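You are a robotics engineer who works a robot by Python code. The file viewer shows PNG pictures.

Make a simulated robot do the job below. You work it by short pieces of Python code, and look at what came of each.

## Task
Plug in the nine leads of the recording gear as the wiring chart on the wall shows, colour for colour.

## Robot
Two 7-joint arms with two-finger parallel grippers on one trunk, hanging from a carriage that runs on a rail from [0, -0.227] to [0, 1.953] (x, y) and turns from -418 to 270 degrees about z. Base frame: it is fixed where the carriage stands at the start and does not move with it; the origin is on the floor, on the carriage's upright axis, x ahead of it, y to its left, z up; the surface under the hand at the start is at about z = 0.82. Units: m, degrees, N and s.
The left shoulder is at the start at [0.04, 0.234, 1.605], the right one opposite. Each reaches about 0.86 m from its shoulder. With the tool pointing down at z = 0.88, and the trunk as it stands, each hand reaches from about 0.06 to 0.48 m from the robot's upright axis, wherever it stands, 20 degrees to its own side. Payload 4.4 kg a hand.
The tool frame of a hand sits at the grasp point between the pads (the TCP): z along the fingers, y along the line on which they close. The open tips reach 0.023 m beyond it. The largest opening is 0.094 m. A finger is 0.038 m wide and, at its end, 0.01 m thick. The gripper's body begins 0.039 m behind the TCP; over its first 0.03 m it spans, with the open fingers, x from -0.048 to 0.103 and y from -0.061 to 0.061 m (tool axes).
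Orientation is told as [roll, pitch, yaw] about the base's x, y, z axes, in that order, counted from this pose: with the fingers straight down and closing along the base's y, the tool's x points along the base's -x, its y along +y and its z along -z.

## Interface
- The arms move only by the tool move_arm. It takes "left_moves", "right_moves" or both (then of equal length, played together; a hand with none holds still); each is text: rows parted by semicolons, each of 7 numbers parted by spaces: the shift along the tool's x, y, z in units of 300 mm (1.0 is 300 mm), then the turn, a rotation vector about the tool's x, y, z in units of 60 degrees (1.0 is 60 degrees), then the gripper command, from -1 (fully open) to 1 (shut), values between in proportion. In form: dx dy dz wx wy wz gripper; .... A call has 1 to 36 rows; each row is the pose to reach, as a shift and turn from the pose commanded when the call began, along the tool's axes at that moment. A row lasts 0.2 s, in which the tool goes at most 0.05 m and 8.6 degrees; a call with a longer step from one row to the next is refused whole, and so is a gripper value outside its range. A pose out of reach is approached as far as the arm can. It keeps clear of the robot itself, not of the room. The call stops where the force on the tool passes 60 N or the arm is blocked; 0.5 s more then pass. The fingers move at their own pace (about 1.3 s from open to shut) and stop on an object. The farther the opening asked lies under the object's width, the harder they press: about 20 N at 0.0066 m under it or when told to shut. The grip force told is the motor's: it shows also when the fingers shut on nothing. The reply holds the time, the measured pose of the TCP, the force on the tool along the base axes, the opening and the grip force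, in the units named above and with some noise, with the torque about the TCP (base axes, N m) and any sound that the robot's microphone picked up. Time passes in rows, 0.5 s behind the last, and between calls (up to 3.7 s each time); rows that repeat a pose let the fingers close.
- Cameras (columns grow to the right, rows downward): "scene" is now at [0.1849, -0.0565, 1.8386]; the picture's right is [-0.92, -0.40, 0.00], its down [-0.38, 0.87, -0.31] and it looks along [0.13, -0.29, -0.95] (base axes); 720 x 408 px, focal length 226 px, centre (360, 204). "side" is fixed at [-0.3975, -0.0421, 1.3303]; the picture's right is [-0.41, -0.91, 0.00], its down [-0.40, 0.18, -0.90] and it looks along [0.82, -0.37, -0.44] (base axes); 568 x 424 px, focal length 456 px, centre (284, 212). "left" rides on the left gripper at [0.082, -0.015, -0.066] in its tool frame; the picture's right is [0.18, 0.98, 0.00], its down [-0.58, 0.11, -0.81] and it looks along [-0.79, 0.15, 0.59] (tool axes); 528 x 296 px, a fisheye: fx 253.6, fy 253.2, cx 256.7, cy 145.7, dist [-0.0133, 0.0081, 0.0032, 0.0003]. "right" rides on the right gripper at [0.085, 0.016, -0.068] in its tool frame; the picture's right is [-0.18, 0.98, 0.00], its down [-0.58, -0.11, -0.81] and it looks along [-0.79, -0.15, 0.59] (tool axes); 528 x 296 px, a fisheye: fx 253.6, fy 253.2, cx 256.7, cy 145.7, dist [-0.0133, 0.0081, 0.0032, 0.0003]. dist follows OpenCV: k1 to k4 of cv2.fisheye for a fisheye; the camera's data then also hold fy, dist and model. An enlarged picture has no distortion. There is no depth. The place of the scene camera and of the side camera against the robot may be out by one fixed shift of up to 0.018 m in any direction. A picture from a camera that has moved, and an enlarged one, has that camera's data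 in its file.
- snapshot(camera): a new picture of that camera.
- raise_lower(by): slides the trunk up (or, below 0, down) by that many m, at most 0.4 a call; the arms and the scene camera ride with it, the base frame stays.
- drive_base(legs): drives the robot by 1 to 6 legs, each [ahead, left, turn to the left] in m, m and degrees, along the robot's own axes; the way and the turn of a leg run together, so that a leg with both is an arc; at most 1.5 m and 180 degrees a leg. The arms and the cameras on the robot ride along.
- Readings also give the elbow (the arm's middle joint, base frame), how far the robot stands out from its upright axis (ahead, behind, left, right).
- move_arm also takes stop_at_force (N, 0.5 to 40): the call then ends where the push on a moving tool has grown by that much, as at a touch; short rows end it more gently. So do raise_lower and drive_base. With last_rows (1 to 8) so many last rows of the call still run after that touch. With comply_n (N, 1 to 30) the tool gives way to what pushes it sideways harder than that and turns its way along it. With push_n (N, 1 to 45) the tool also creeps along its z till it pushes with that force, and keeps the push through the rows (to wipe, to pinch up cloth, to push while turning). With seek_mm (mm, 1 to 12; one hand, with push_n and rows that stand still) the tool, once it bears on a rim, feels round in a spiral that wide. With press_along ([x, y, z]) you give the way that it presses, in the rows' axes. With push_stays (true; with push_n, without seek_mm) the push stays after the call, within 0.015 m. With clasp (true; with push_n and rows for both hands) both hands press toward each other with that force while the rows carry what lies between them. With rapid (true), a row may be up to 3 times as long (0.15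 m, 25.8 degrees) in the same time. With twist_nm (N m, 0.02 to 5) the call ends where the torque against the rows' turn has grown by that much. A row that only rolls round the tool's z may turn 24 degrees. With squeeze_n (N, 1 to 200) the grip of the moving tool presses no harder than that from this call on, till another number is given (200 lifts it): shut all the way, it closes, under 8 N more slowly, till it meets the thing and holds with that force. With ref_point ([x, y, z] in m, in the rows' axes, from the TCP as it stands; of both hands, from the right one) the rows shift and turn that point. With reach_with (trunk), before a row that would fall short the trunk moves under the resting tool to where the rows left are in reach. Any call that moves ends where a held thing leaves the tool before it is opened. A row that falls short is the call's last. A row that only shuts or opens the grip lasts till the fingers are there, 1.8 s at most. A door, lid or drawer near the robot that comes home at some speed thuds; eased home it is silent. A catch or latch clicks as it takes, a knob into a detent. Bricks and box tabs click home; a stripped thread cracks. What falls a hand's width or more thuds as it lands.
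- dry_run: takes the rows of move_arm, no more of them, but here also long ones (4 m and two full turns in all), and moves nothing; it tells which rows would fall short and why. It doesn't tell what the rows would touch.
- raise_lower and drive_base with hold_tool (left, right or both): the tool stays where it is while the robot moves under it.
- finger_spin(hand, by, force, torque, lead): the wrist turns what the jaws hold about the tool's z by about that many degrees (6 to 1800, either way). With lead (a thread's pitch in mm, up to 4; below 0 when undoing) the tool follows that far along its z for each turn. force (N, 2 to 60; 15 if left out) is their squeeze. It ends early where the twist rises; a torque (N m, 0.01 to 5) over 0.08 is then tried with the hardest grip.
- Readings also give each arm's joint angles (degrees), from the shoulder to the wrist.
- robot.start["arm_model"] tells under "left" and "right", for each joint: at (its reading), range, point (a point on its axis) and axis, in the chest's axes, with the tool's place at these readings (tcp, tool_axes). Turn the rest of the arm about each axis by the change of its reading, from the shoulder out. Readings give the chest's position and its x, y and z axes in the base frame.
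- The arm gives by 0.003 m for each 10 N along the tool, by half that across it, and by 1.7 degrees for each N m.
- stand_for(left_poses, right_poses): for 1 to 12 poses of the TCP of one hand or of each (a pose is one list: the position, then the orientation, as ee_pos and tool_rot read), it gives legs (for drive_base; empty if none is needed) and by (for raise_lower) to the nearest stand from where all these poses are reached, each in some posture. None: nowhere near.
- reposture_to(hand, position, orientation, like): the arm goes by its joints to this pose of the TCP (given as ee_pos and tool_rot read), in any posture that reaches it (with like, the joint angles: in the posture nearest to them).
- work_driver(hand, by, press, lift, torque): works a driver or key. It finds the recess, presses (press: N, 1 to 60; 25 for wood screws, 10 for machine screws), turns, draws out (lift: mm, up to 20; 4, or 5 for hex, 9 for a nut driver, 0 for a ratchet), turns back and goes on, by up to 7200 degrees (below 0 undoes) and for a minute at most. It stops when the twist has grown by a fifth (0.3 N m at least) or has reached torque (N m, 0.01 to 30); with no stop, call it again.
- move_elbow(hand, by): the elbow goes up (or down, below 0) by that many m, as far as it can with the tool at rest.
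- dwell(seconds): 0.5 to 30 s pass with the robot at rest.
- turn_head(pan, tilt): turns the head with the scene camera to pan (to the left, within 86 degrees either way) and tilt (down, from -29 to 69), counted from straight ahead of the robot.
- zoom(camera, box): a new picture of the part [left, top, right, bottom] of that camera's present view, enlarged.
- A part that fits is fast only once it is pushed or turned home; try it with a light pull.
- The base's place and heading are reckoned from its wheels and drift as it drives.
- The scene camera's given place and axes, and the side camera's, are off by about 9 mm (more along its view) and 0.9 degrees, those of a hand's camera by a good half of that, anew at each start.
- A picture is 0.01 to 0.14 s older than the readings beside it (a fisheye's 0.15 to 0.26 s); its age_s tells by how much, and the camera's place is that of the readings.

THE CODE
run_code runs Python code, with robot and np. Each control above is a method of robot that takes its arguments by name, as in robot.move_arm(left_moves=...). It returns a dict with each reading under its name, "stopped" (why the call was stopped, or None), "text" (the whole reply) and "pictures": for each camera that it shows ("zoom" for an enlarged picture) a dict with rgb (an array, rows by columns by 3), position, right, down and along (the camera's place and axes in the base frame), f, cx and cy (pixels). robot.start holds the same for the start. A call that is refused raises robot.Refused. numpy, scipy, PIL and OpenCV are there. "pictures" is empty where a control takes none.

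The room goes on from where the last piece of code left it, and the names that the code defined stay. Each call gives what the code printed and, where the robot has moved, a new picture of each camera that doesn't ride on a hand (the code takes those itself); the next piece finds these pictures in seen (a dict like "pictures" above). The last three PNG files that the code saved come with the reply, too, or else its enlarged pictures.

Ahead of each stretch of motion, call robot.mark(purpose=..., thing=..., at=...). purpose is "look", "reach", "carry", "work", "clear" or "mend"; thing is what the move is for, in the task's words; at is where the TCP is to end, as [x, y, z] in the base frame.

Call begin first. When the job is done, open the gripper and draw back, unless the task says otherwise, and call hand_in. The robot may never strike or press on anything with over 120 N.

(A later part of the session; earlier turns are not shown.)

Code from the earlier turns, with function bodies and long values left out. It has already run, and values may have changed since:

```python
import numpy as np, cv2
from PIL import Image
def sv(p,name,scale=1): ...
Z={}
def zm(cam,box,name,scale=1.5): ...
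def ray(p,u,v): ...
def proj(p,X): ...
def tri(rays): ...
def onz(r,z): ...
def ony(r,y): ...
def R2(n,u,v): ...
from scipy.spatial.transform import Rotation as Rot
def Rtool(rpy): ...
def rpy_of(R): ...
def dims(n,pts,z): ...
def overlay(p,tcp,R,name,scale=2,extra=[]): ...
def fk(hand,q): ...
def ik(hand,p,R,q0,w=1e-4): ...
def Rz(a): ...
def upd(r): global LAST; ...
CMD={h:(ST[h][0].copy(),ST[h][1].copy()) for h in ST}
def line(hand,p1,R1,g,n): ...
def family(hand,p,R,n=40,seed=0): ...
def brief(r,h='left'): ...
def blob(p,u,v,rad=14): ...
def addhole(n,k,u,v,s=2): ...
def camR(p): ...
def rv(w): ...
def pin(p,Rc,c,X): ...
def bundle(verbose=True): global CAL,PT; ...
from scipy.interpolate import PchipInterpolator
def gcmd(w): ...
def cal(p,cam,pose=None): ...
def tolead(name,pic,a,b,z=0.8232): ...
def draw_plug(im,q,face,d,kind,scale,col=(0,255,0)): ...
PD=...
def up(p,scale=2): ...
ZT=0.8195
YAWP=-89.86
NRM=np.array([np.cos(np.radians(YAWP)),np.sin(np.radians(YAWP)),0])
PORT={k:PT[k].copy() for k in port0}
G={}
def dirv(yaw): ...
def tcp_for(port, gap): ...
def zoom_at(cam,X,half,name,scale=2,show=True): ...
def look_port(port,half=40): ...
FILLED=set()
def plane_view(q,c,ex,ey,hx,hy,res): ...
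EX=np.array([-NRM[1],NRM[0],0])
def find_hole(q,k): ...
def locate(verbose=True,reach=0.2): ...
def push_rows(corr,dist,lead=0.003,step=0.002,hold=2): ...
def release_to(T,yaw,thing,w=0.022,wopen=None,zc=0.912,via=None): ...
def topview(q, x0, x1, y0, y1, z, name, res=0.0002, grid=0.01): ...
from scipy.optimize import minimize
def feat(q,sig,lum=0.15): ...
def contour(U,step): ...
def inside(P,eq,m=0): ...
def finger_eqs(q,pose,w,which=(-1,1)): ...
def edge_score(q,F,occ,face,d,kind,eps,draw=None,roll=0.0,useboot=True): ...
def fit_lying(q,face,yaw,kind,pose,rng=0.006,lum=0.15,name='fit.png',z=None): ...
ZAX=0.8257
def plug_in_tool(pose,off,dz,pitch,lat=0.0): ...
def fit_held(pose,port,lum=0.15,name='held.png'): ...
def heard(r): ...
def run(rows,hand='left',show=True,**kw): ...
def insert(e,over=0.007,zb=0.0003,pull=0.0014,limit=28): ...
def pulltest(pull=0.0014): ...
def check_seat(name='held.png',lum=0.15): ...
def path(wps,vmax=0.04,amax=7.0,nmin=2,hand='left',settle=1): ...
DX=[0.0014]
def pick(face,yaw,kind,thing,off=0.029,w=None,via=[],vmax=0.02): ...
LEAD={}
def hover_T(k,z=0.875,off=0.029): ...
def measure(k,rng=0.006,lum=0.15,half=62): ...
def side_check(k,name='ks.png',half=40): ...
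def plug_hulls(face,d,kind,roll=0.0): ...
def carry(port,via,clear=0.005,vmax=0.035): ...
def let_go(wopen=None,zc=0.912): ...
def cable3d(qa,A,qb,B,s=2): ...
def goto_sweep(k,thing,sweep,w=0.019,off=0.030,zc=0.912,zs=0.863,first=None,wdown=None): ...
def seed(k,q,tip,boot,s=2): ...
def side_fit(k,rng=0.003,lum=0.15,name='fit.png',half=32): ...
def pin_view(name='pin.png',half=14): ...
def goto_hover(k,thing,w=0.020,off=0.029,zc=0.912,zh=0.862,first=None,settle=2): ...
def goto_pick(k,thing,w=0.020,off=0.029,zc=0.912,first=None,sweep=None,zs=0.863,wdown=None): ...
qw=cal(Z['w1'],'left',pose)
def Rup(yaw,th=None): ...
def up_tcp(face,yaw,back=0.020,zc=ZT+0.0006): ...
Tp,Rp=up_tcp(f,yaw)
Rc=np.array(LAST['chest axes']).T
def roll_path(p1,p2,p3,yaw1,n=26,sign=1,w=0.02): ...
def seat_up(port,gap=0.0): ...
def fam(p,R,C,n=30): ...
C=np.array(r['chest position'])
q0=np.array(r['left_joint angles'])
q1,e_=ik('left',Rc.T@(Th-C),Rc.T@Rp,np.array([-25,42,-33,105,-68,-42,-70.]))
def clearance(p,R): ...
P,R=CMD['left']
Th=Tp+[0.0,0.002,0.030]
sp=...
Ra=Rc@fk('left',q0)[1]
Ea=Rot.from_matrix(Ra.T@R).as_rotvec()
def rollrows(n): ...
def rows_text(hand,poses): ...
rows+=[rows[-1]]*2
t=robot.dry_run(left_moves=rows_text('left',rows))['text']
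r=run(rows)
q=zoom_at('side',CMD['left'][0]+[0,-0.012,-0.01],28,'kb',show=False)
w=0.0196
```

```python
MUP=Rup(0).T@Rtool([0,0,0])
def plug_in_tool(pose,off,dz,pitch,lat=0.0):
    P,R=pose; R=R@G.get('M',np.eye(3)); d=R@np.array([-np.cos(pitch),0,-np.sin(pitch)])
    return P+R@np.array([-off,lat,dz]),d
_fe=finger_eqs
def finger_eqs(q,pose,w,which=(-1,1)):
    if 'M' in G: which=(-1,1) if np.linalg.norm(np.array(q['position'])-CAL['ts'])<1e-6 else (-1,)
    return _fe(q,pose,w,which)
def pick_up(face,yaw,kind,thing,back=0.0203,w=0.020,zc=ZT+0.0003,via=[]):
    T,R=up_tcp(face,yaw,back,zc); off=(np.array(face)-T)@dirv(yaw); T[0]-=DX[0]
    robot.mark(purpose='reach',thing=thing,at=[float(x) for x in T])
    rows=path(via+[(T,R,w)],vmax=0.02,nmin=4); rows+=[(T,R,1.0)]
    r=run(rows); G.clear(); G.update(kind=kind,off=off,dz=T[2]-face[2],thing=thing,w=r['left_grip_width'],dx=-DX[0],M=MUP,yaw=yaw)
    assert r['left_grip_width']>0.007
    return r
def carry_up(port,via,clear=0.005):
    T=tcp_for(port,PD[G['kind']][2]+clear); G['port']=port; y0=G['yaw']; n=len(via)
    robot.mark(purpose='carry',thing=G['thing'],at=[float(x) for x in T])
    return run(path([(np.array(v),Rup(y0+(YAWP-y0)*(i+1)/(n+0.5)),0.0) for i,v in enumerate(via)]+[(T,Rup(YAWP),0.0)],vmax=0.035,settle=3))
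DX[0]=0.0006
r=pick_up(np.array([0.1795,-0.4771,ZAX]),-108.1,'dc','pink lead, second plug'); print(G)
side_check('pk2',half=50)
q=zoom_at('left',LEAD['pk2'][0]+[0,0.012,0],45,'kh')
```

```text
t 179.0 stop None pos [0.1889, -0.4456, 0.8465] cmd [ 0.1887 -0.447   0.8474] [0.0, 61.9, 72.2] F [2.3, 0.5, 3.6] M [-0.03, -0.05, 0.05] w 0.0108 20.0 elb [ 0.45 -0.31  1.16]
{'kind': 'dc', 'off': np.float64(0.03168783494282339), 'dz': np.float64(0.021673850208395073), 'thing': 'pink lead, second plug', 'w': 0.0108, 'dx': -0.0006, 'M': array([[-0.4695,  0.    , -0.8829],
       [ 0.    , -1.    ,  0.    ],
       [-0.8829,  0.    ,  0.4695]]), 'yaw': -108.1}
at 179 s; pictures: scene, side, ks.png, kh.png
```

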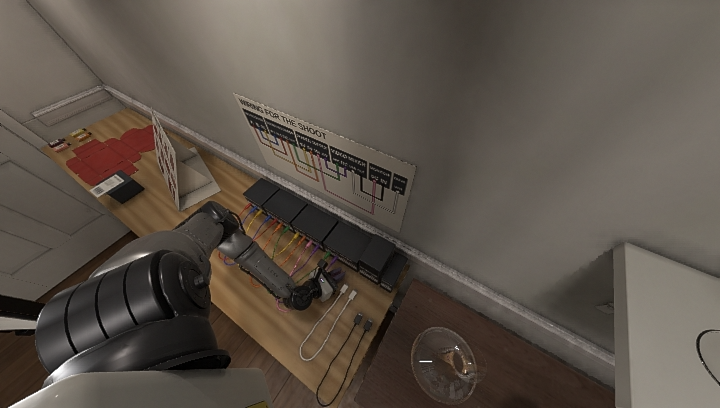

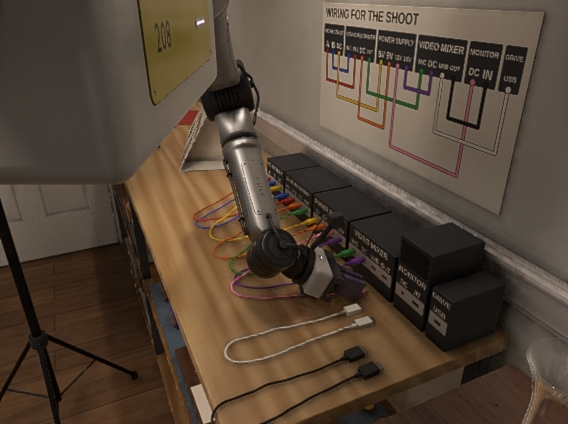

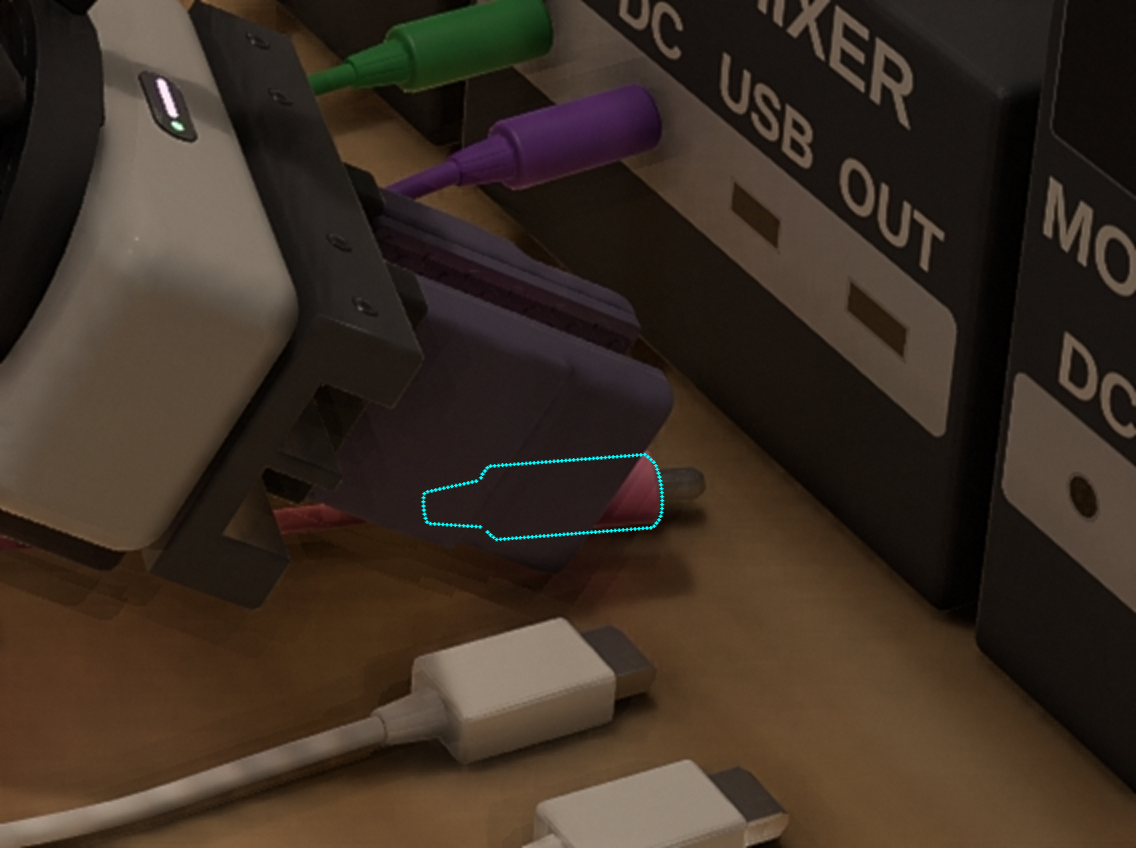

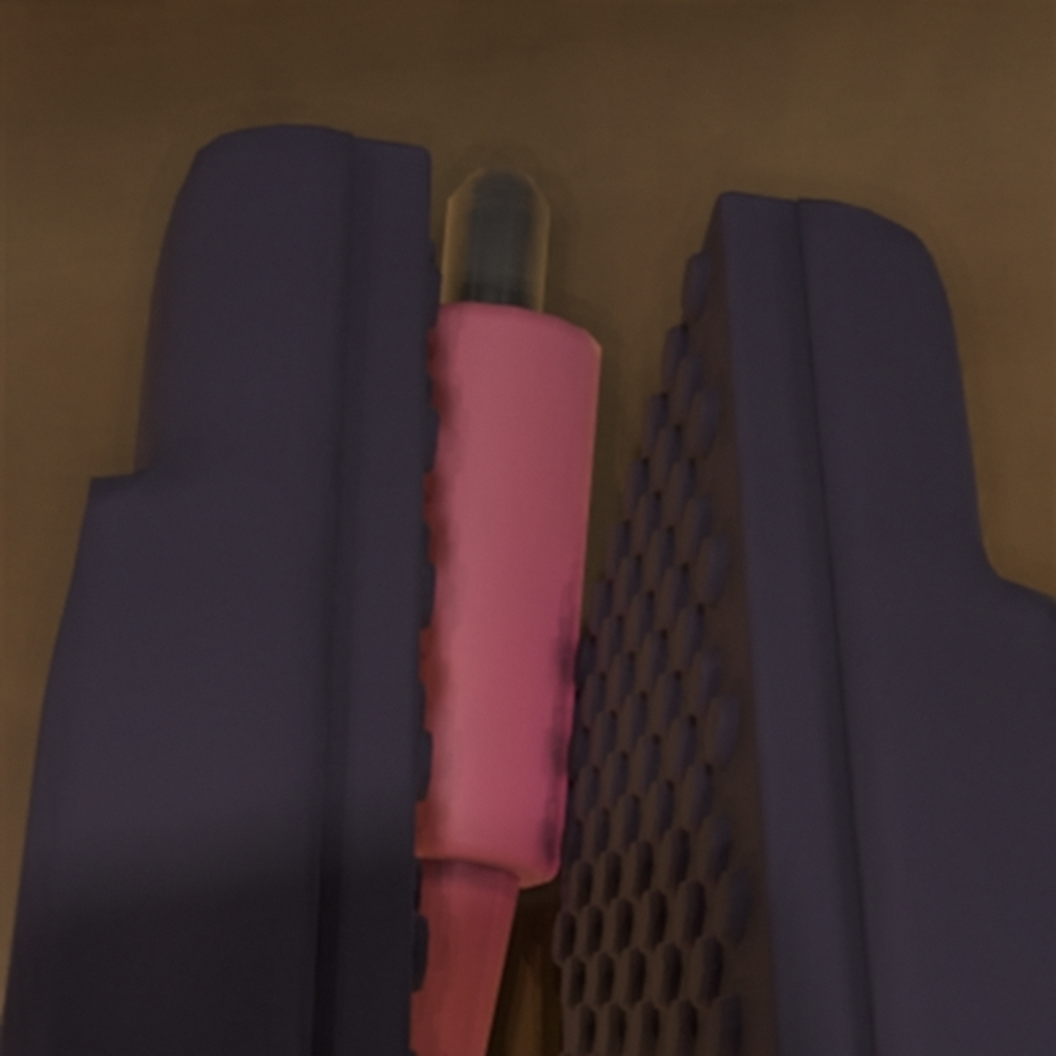

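```python
G['dz']+=0.0003
r=carry_up('oDC',[[0.185,-0.446,0.872],[0.150,-0.447,0.887],[0.112,-0.450,0.888]])
pose=locate(); e=fit_held(pose,'oDC'); pin_view()
```

```text
t 181.3 stop None pos [0.1049, -0.457, 0.8865] cmd [ 0.1052 -0.458   0.887 ] [0.1, 61.6, 90.1] F [0.1, 0.1, -0.5] M [0.0, 0.0, -0.02] w 0.0108 19.7 elb [ 0.4  -0.3   1.11]
holes [('vUSB', [0.2, 1.6, 13.6, 5.8]), ('vOUT', [0.1, 1.7, 15.7, 5.9]), ('oDC', [-0.0, 1.6, 6.7, 6.6]), ('oIN', [-0.1, 1.7, 15.5, 5.8]), ('dUSB', [-0.7, 1.8, 13.5, 6.1])]
hand delta mm [-0.12 -0.27  1.03] deg [-0.04 -0.1   0.07] res 1.0
held: off 31.4 dz 22.6 pitch 0.8 score 0.88 | tip-port mm: x -0.63 gap 5.02 z 0.51
at 181 s; pictures: scene, side, held.png, pin.png
```

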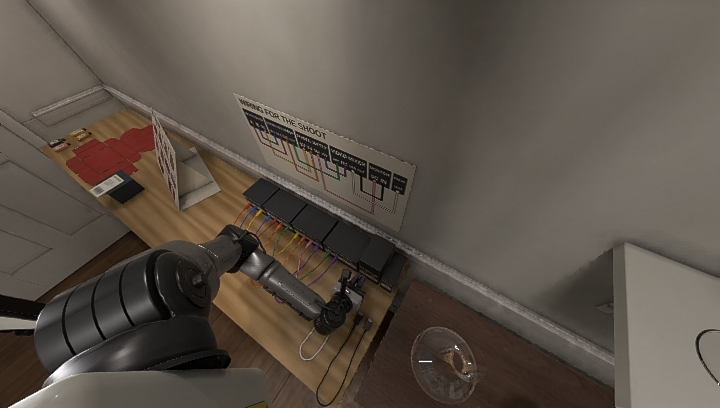

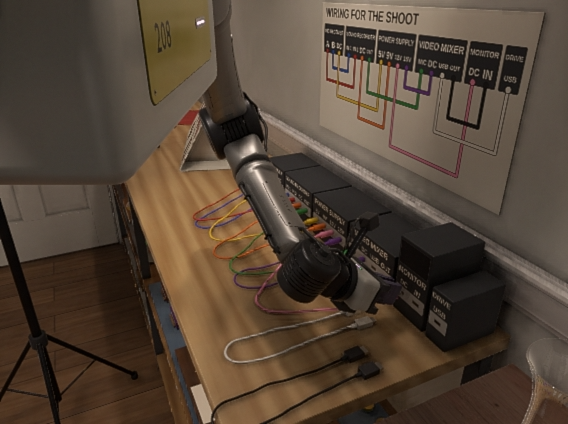

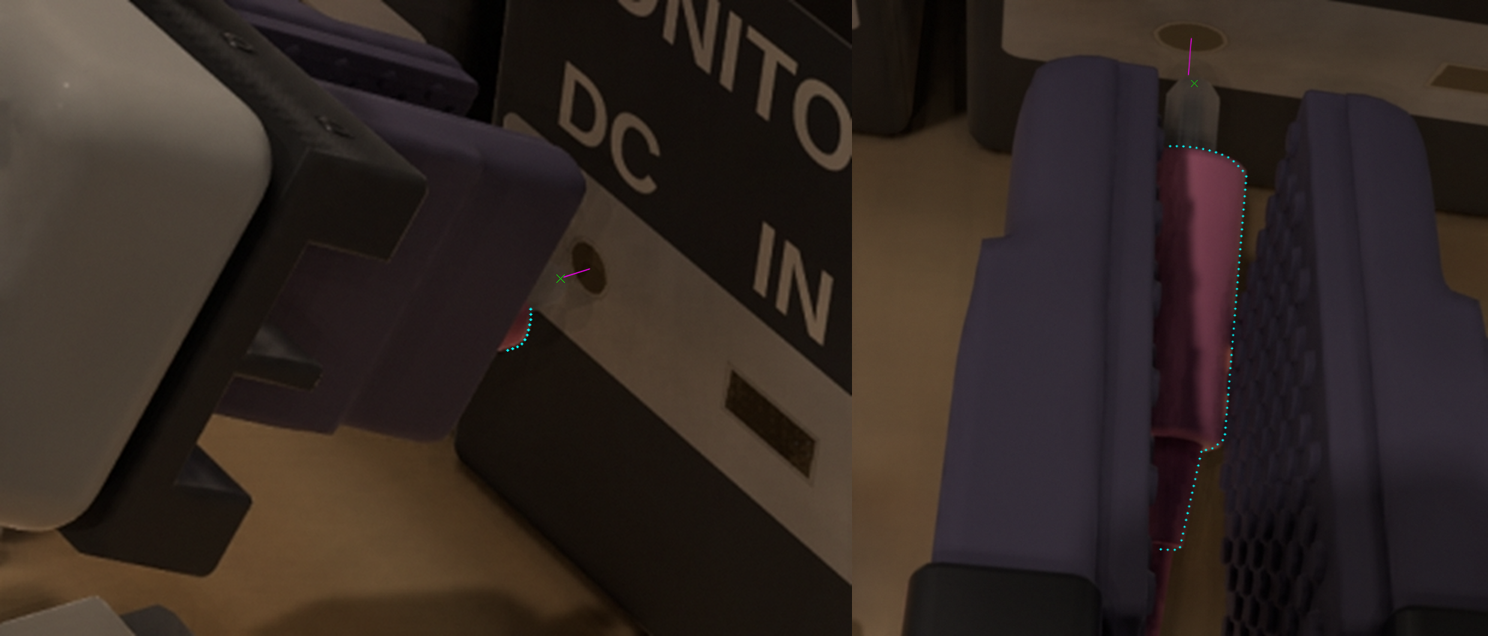

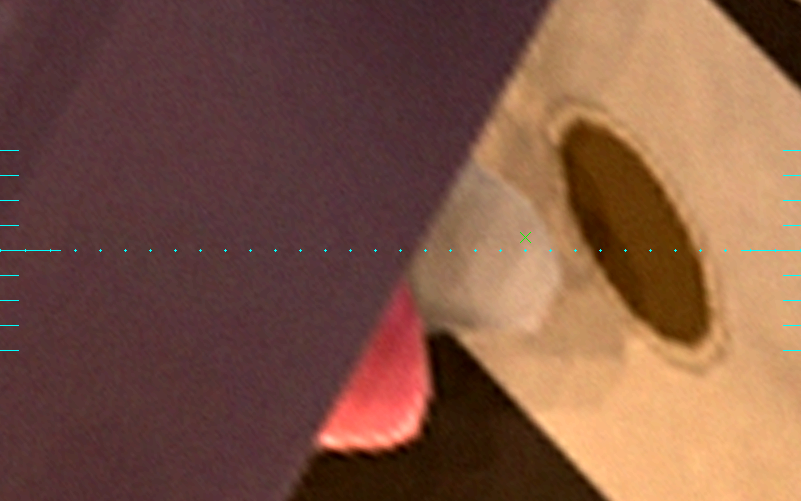

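```python
e[2]=0.0003
r=insert(e,over=0.006,pull=0.0005,zb=0.0)
pose=check_seat()
```

```text
t 183.7 stop None pos [0.1052, -0.4716, 0.887] cmd [ 0.1059 -0.4775  0.8867] [0.0, 61.3, 90.0] F [0.5, 9.1, 2.7] M [0.12, -0.03, 0.03] w 0.0108 19.9 elb [ 0.4  -0.32  1.11]
  >> ['heard: snap']
t 184.8 stop None pos [0.1052, -0.4715, 0.8868] cmd [ 0.1059 -0.471   0.8867] [-0.1, 61.6, 90.2] F [1.1, -1.0, -0.9] M [0.03, -0.01, 0.04] w 0.0108 19.7 elb [ 0.39 -0.31  1.11]
holes []
hand delta mm [0. 0. 0.] deg [0. 0. 0.] res None
held: off 30.8 dz 19.9 pitch 6.6 score 0.90 | tip-port mm: x 0.03 gap -7.06 z 2.79
face gap mm 1.4
at 185 s; pictures: scene, side, held.png
```

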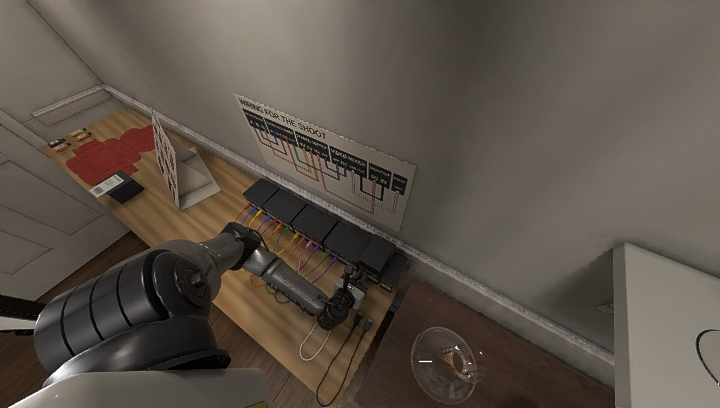

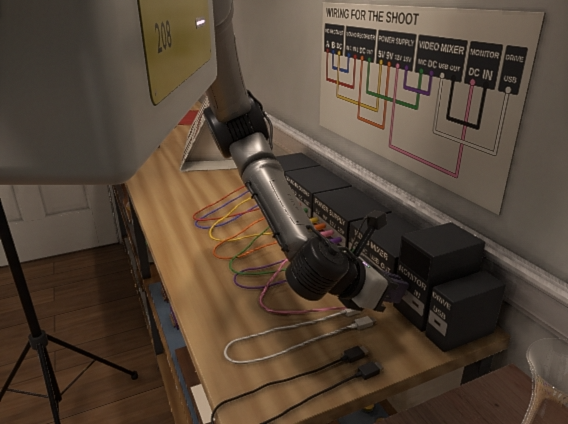

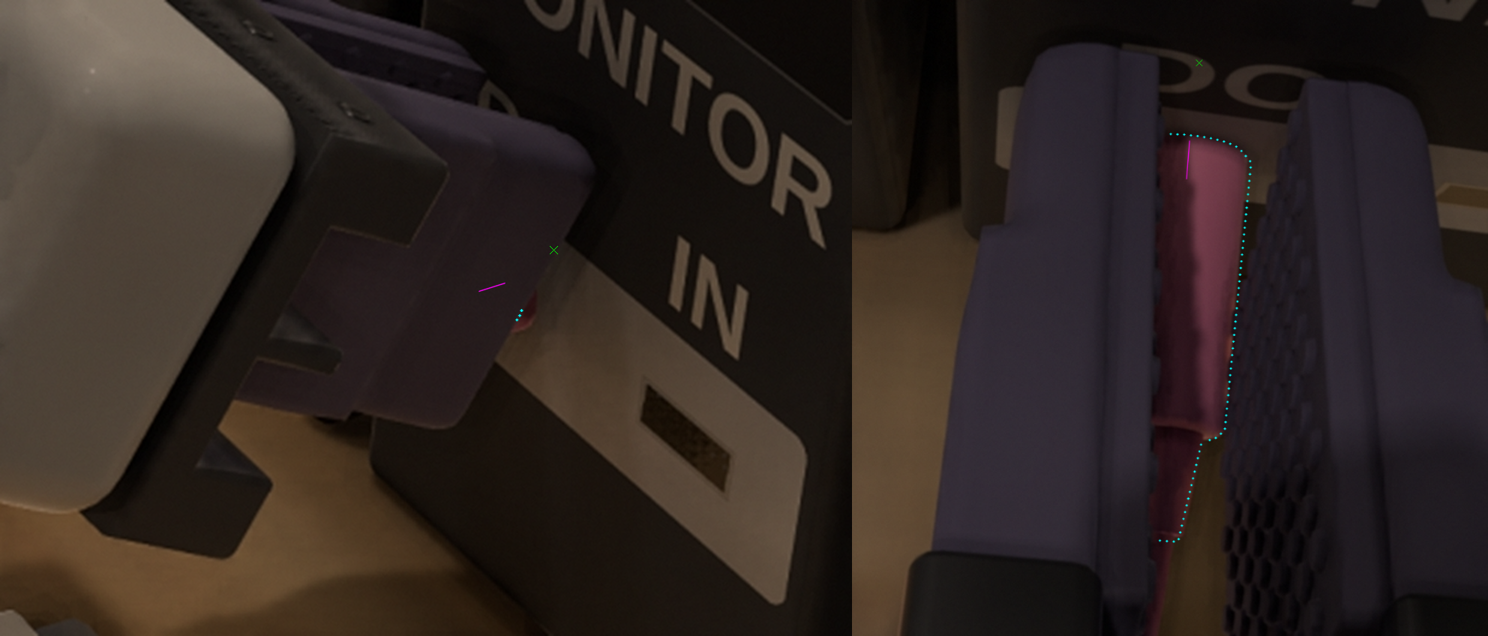

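```python
P,R=CMD['left']; T=P-NRM*0.0018
robot.mark(purpose='work',thing='pink lead, second plug: light pull',at=[float(x) for x in T])
r=run([(P+(T-P)*s,R,1.0) for s in(0.6,1,1,1)])
q=zoom_at('left',PORT['oDC']+[0,0.012,0],45,'kh')
sv(robot.snapshot(camera='left')['pictures']['left'],'l.png',2)
# sizes of the flat plugs from the start pictures
def fit_dims(views,face,yaw,kind,lum):
    L,rad,pl,pr=PD[kind]; x=np.array([0,0,0,L*1e3,rad[0]*1e3,rad[1]*1e3]); face=np.array(face)
    pm=[q['f']/np.linalg.norm(face-q['position'])*0.001 for q in views]
    for sig,eps,st in[(0.7,1.0,[1,1,2,1,.7,.5]),(0.3,0.4,[.4,.4,1,.5,.3,.3])]:
        Fs=[feat(q,max(0.6,sig*m),lum) for q,m in zip(views,pm)]
        def sc(x,draws=[None]*9):
            PD[kind]=(x[3]*1e-3,(x[4]*1e-3,x[5]*1e-3),pl,pr); f=face+[x[0]*1e-3,x[1]*1e-3,0]; f[2]=ZT+x[5]*1e-3
            return -sum(edge_score(q,F,[],f,dirv(yaw+x[2]),kind,max(0.8,eps*m),draw=dr) for q,F,m,dr in zip(views,Fs,pm,draws))
        x=minimize(sc,x,method='Nelder-Mead',options=dict(initial_simplex=x+np.vstack([np.zeros(6),np.diag(st)]),xatol=.03,fatol=1e-5)).x
    ims=[up(q) for q in views]; sc(x,ims); f=face+[x[0]*1e-3,x[1]*1e-3,0]; f[2]=ZT+x[5]*1e-3
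    print(kind,f,yaw+x[2],PD[kind]); return f,yaw+x[2],ims
qs6=cal(Z['s6'],'side'); qc3=cal(Z['c3'],'scene0')
fb,yb,i1=fit_dims([qs6,qc3],LEAD['bk1'][0],LEAD['bk1'][1],'hdmi',0.6)
fw,yw,i2=fit_dims([qs6,qw],LEAD['wh1'][0],LEAD['wh1'][1],'usb',0.4)
Image.fromarray(np.maximum(i1[0],i2[0])).save('o1.png')
```

```text
t 185.7 stop None pos [0.1051, -0.4715, 0.8867] cmd [ 0.1058 -0.4692  0.8867] [-0.1, 61.7, 90.1] F [2.1, -4.1, -1.6] M [-0.01, -0.06, 0.03] w 0.0108 19.7 elb [ 0.4  -0.31  1.11]
hdmi [ 0.0508 -0.3849  0.8249] -87.6931125402385 (np.float64(0.027443463586311275), (np.float64(0.00963628713390397), np.float64(0.005404954276422331)), 0.008, (0.007, 0.0022))
usb [ 0.1453 -0.4422  0.8244] -92.41665088109407 (np.float64(0.027657218446822122), (np.float64(0.00831232617911018), np.float64(0.004924187090711003)), 0.008, (0.0058, 0.0022))
at 186 s; pictures: scene, side, kh.png, l.png, o1.png
```

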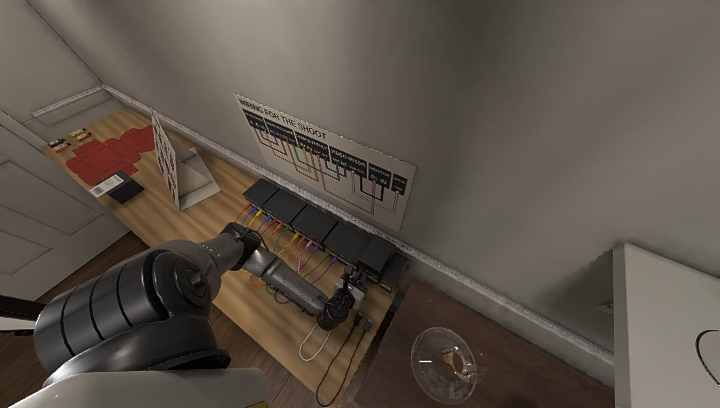

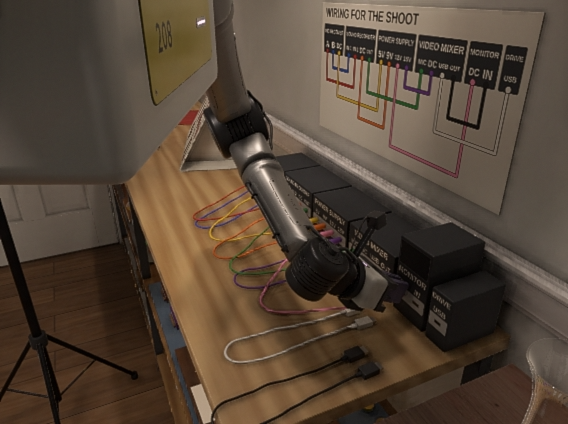

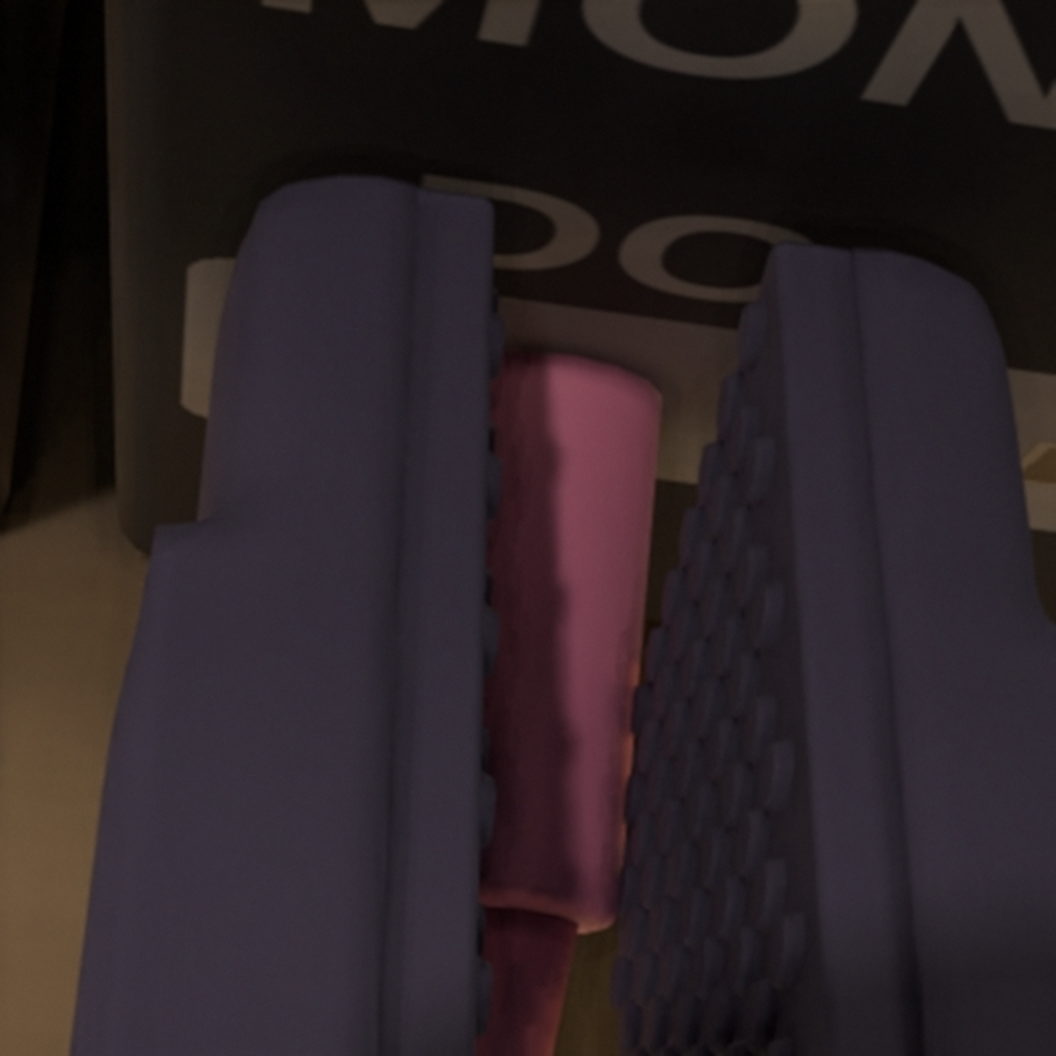

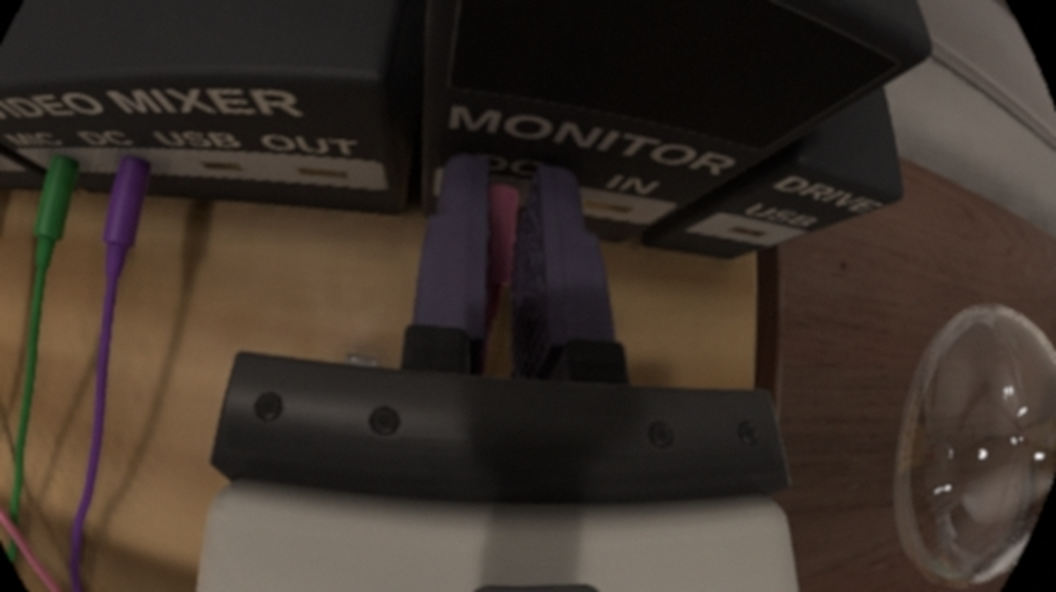

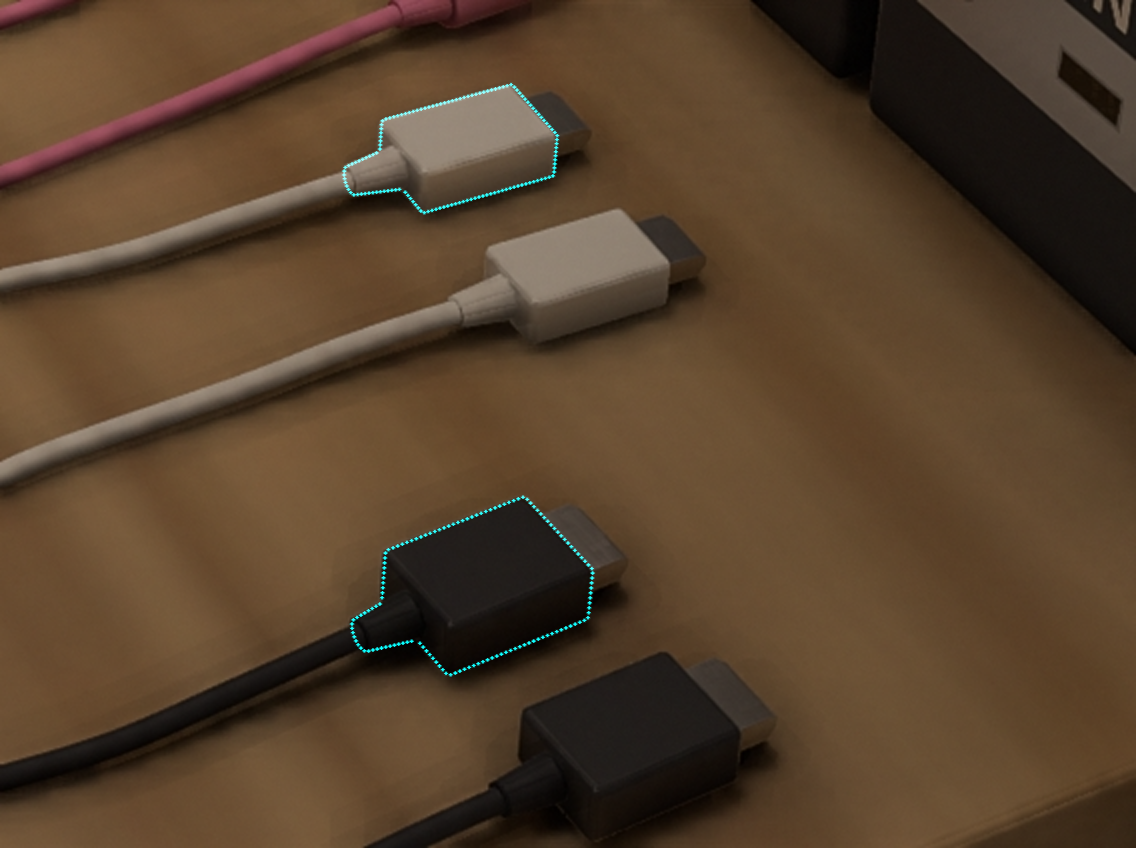

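```python
PD['hdmi']=(0.0277,(0.0098,0.0054),0.0095,(0.007,0.0022)); PD['usb']=(0.0277,(0.0084,0.0049),0.0095,(0.006,0.0022))
LEAD['bk1']=(fb,yb,'hdmi'); LEAD['wh1']=(fw,yw,'usb')
def let_go_up(wopen=None):
    P,R=CMD['left']; wopen=wopen or (G['w']+0.008)
    robot.mark(purpose='clear',thing=G['thing'],at=[float(x) for x in P+[0,0.012,0.022]])
    FILLED.add(G['port']); run([(P,R,gcmd(wopen))],show=False)
    return [(P+[0,0.012,0.022],R,wopen)]
via=let_go_up()
T,Rk=up_tcp(fb,yb); T[0]-=DX[0]
via+=[(np.array([0.075,-0.405,0.910]),Rup(-89),0.027),(T+[0.002,-0.003,0.045],Rk,0.027),(T+[0,0,0.020],Rk,0.027)]
rows=path(via,vmax=0.035,settle=2)
t=robot.dry_run(left_moves=rows_text('left',rows+[(T,Rk,0)]))['text']; print(t); assert t.startswith('every row')
robot.mark(purpose='reach',thing='black lead, first plug',at=[float(x) for x in T])
r=run(rows); print(r['left_joint angles'])
sv(robot.snapshot(camera='left')['pictures']['left'],'l.png',2)
f,yaw,kind=measure('bk1',rng=0.002,half=55,lum=0.6)
q=zoom_at('side',[0.08,-0.43,0.85],70,'y2')
```

```text
every row is in reach
t 189.6 stop None pos [0.048, -0.3533, 0.8682] cmd [ 0.0489 -0.3536  0.8677] [-0.1, 61.6, 92.2] F [-0.7, -0.7, -0.6] M [0.02, -0.03, 0.01] w 0.0269 0.0 elb [ 0.35 -0.24  1.06]
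[-4.4, 29.7, -70.2, 103.3, -54.6, -90.2, -71.5]
holes []
hand delta mm [0. 0. 0.] deg [0. 0. 0.] res None
lying fit: face [ 0.0514 -0.3856  0.8249] yaw -86.6 shift [ 0.7 -0.6  1.1] score 0.402
at 190 s; pictures: scene, side, l.png, fit.png, y2.png
```

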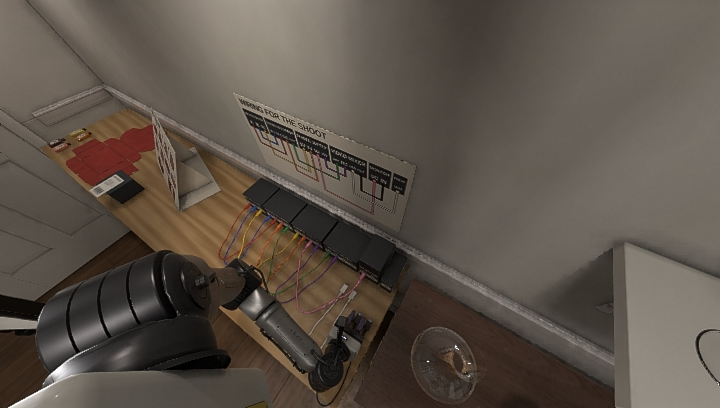

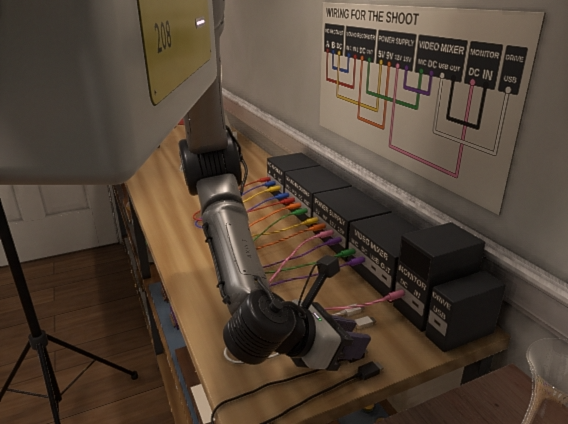

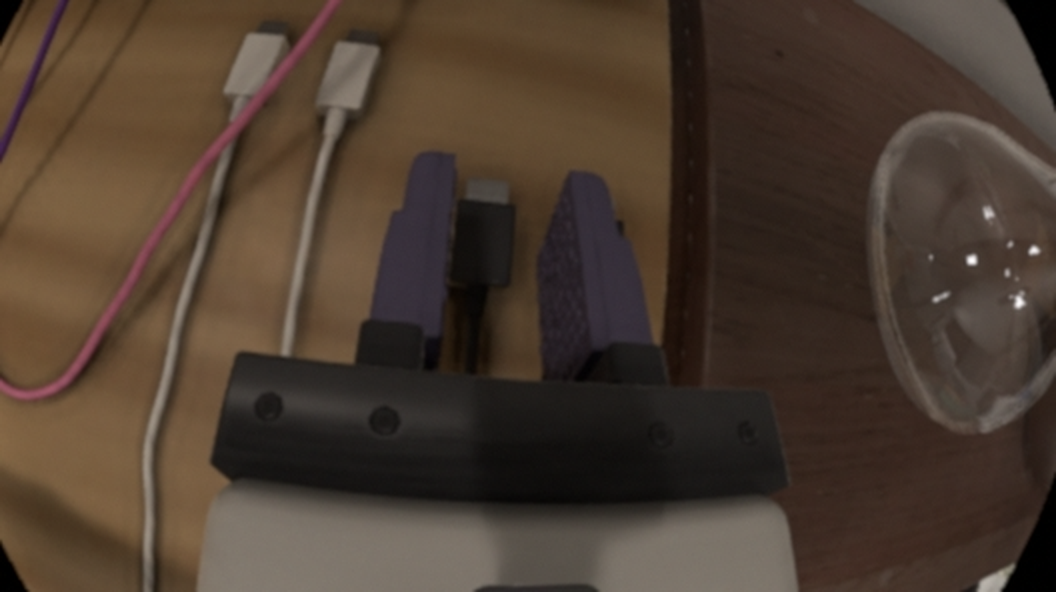

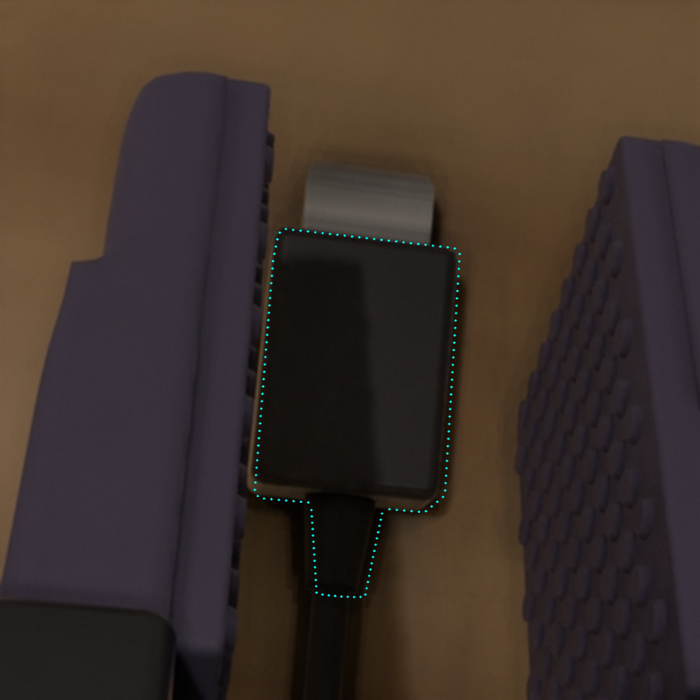

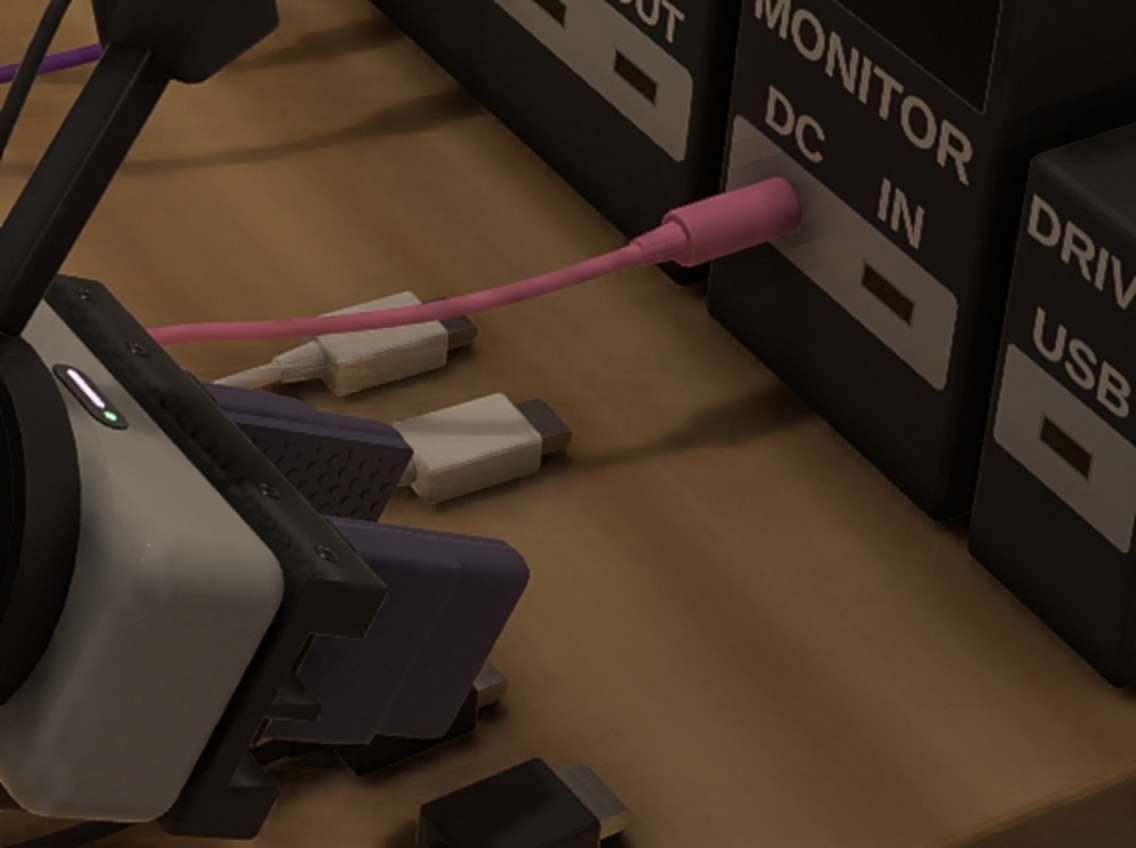

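```python
DX[0]=0.0001
r=pick_up(np.array([0.0513,-0.3853,0.8249]),-87.3,'hdmi','black lead, first plug',w=0.027,zc=ZT+0.0007,back=0.0203); G['dx']=-0.0002
r=carry_up('oIN',[[0.051,-0.368,0.872],[0.064,-0.415,0.888],[0.071,-0.445,0.8885]])
pose=locate(); e=fit_held(pose,'oIN',lum=0.6); pin_view()
q=zoom_at('left',PORT['oIN']+[0,0.012,0],40,'kh2')
```

```text
t 191.4 stop None pos [0.0493, -0.3522, 0.8463] cmd [ 0.0497 -0.3536  0.8478] [-0.2, 61.8, 92.6] F [0.0, 0.7, 1.7] M [-0.01, -0.02, 0.0] w 0.0189 20.1 elb [ 0.34 -0.24  1.06]
t 193.7 stop None pos [0.0718, -0.4566, 0.8891] cmd [ 0.0714 -0.4571  0.8879] [-0.1, 61.6, 90.0] F [-0.5, 0.8, 0.2] M [0.02, 0.02, -0.04] w 0.0189 20.6 elb [ 0.37 -0.3   1.1 ]
holes [('vUSB', [0.1, 1.6, 13.6, 6.0]), ('vOUT', [0.1, 1.6, 15.6, 5.9]), ('oIN', [-0.1, 1.6, 15.3, 5.5]), ('dUSB', [-0.3, 1.7, 13.6, 5.9])]
hand delta mm [ 0.01 -0.18  1.2 ] deg [-0.04 -0.03  0.03] res 0.3
held: off 31.7 dz 23.2 pitch -3.1 score 1.02 | tip-port mm: x -0.16 gap 4.80 z 0.38
at 194 s; pictures: scene, side, held.png, pin.png, kh2.png
```

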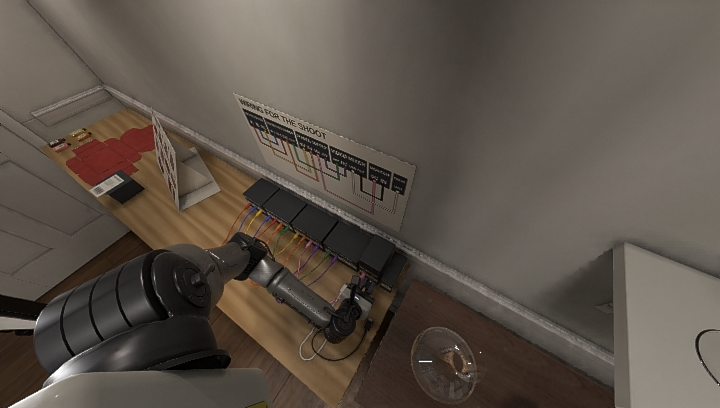

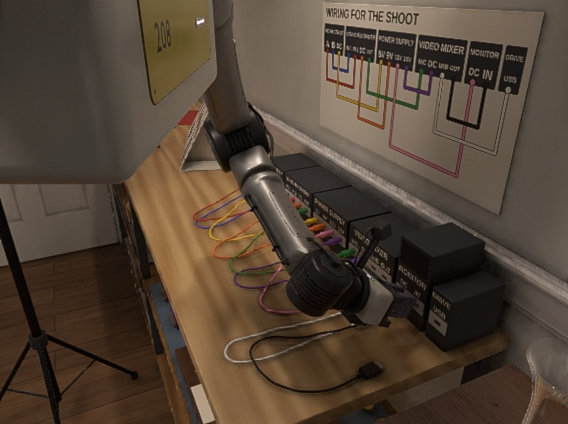

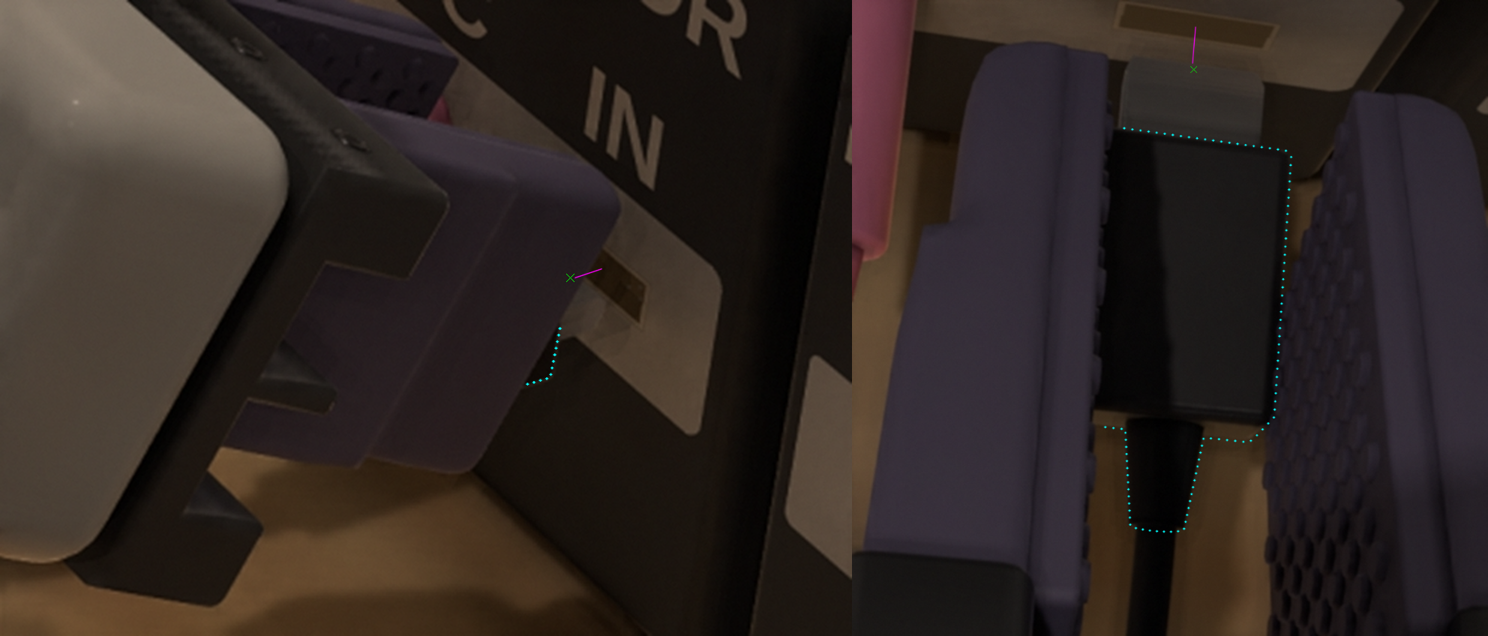

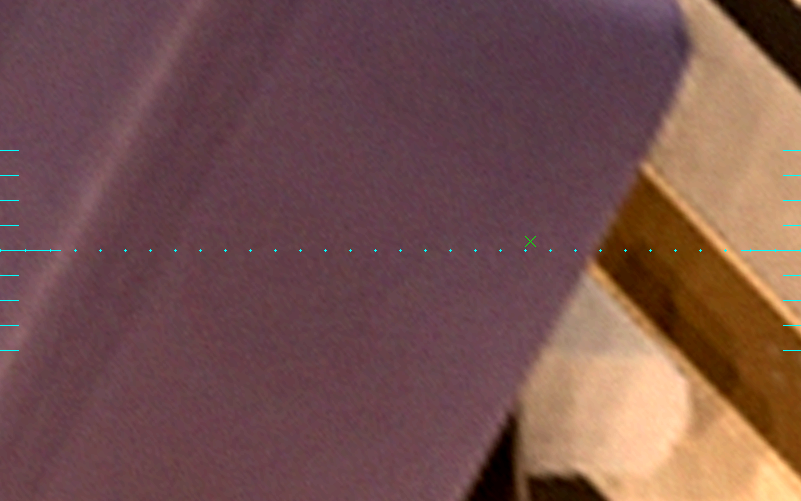

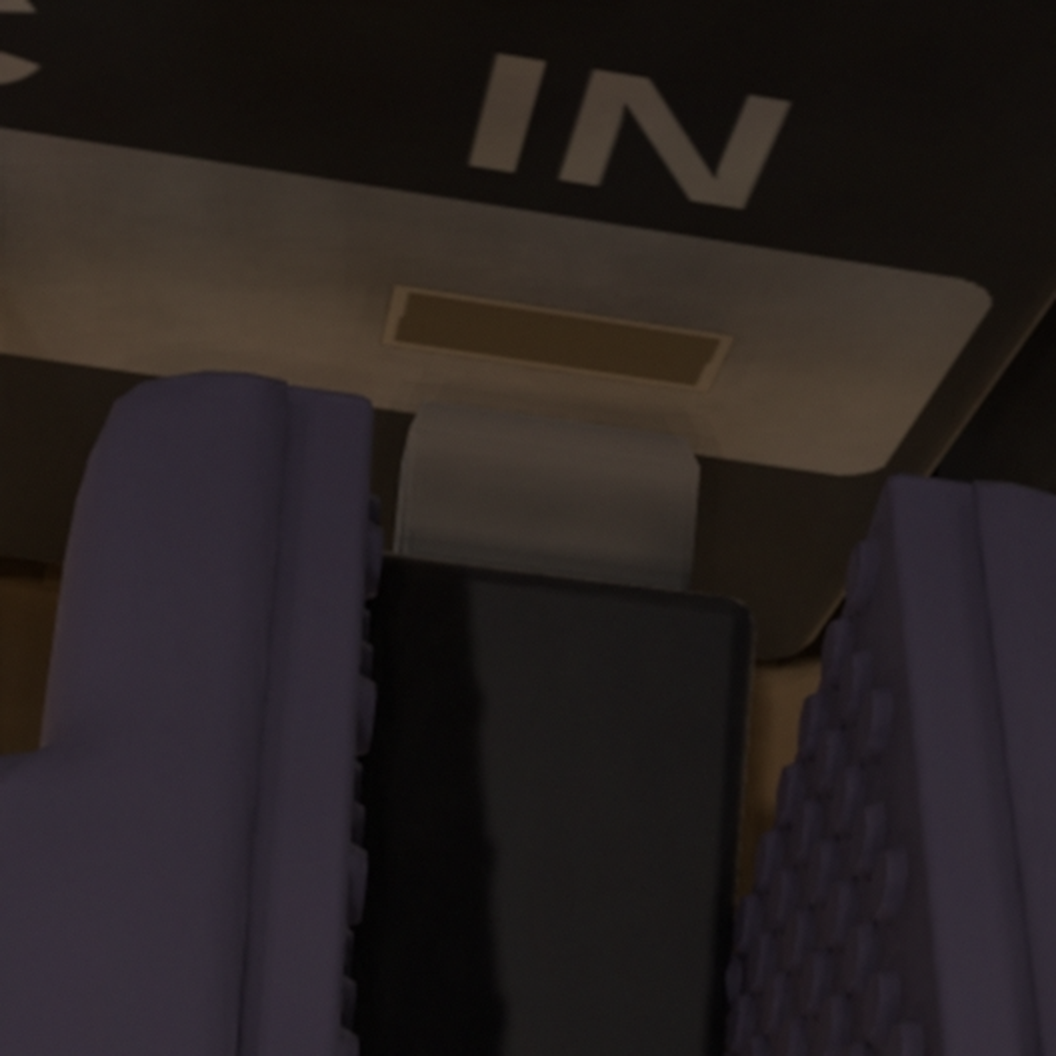

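```python
def pin_view(name='pin.png',half=16,side=0.0):
    port=G['port']; q=zoom_at('side',PORT[port]-NRM*0.008-EX*side,half,'kp',show=False)
    c=PORT[port]+EX*((G['tip']-PORT[port])@EX-side)-NRM*0.010
    im,xs,ys=plane_view(q,c,NRM,[0,0,-1],0.016,0.010,0.00004)
    a=im.astype(float); lo,hi=np.percentile(a,1),np.percentile(a,99.5); im=np.clip((a-lo)/(hi-lo)*255,0,255).astype(np.uint8).copy()
    H,W=im.shape[:2]
    for k in range(-4,5):
        v=int(H/2-k*25); cv2.line(im,(W-18 if k else W-60,v),(W,v),(0,255,255),1); cv2.line(im,(0,v),(18 if k else 60,v),(0,255,255),1)
    for u in range(0,W,25): cv2.circle(im,(u,H//2),1,(0,255,255),-1)
    Image.fromarray(im).save(name)
pin_view(side=0.007)
```

```text
at 194 s; pictures: pin.png
```

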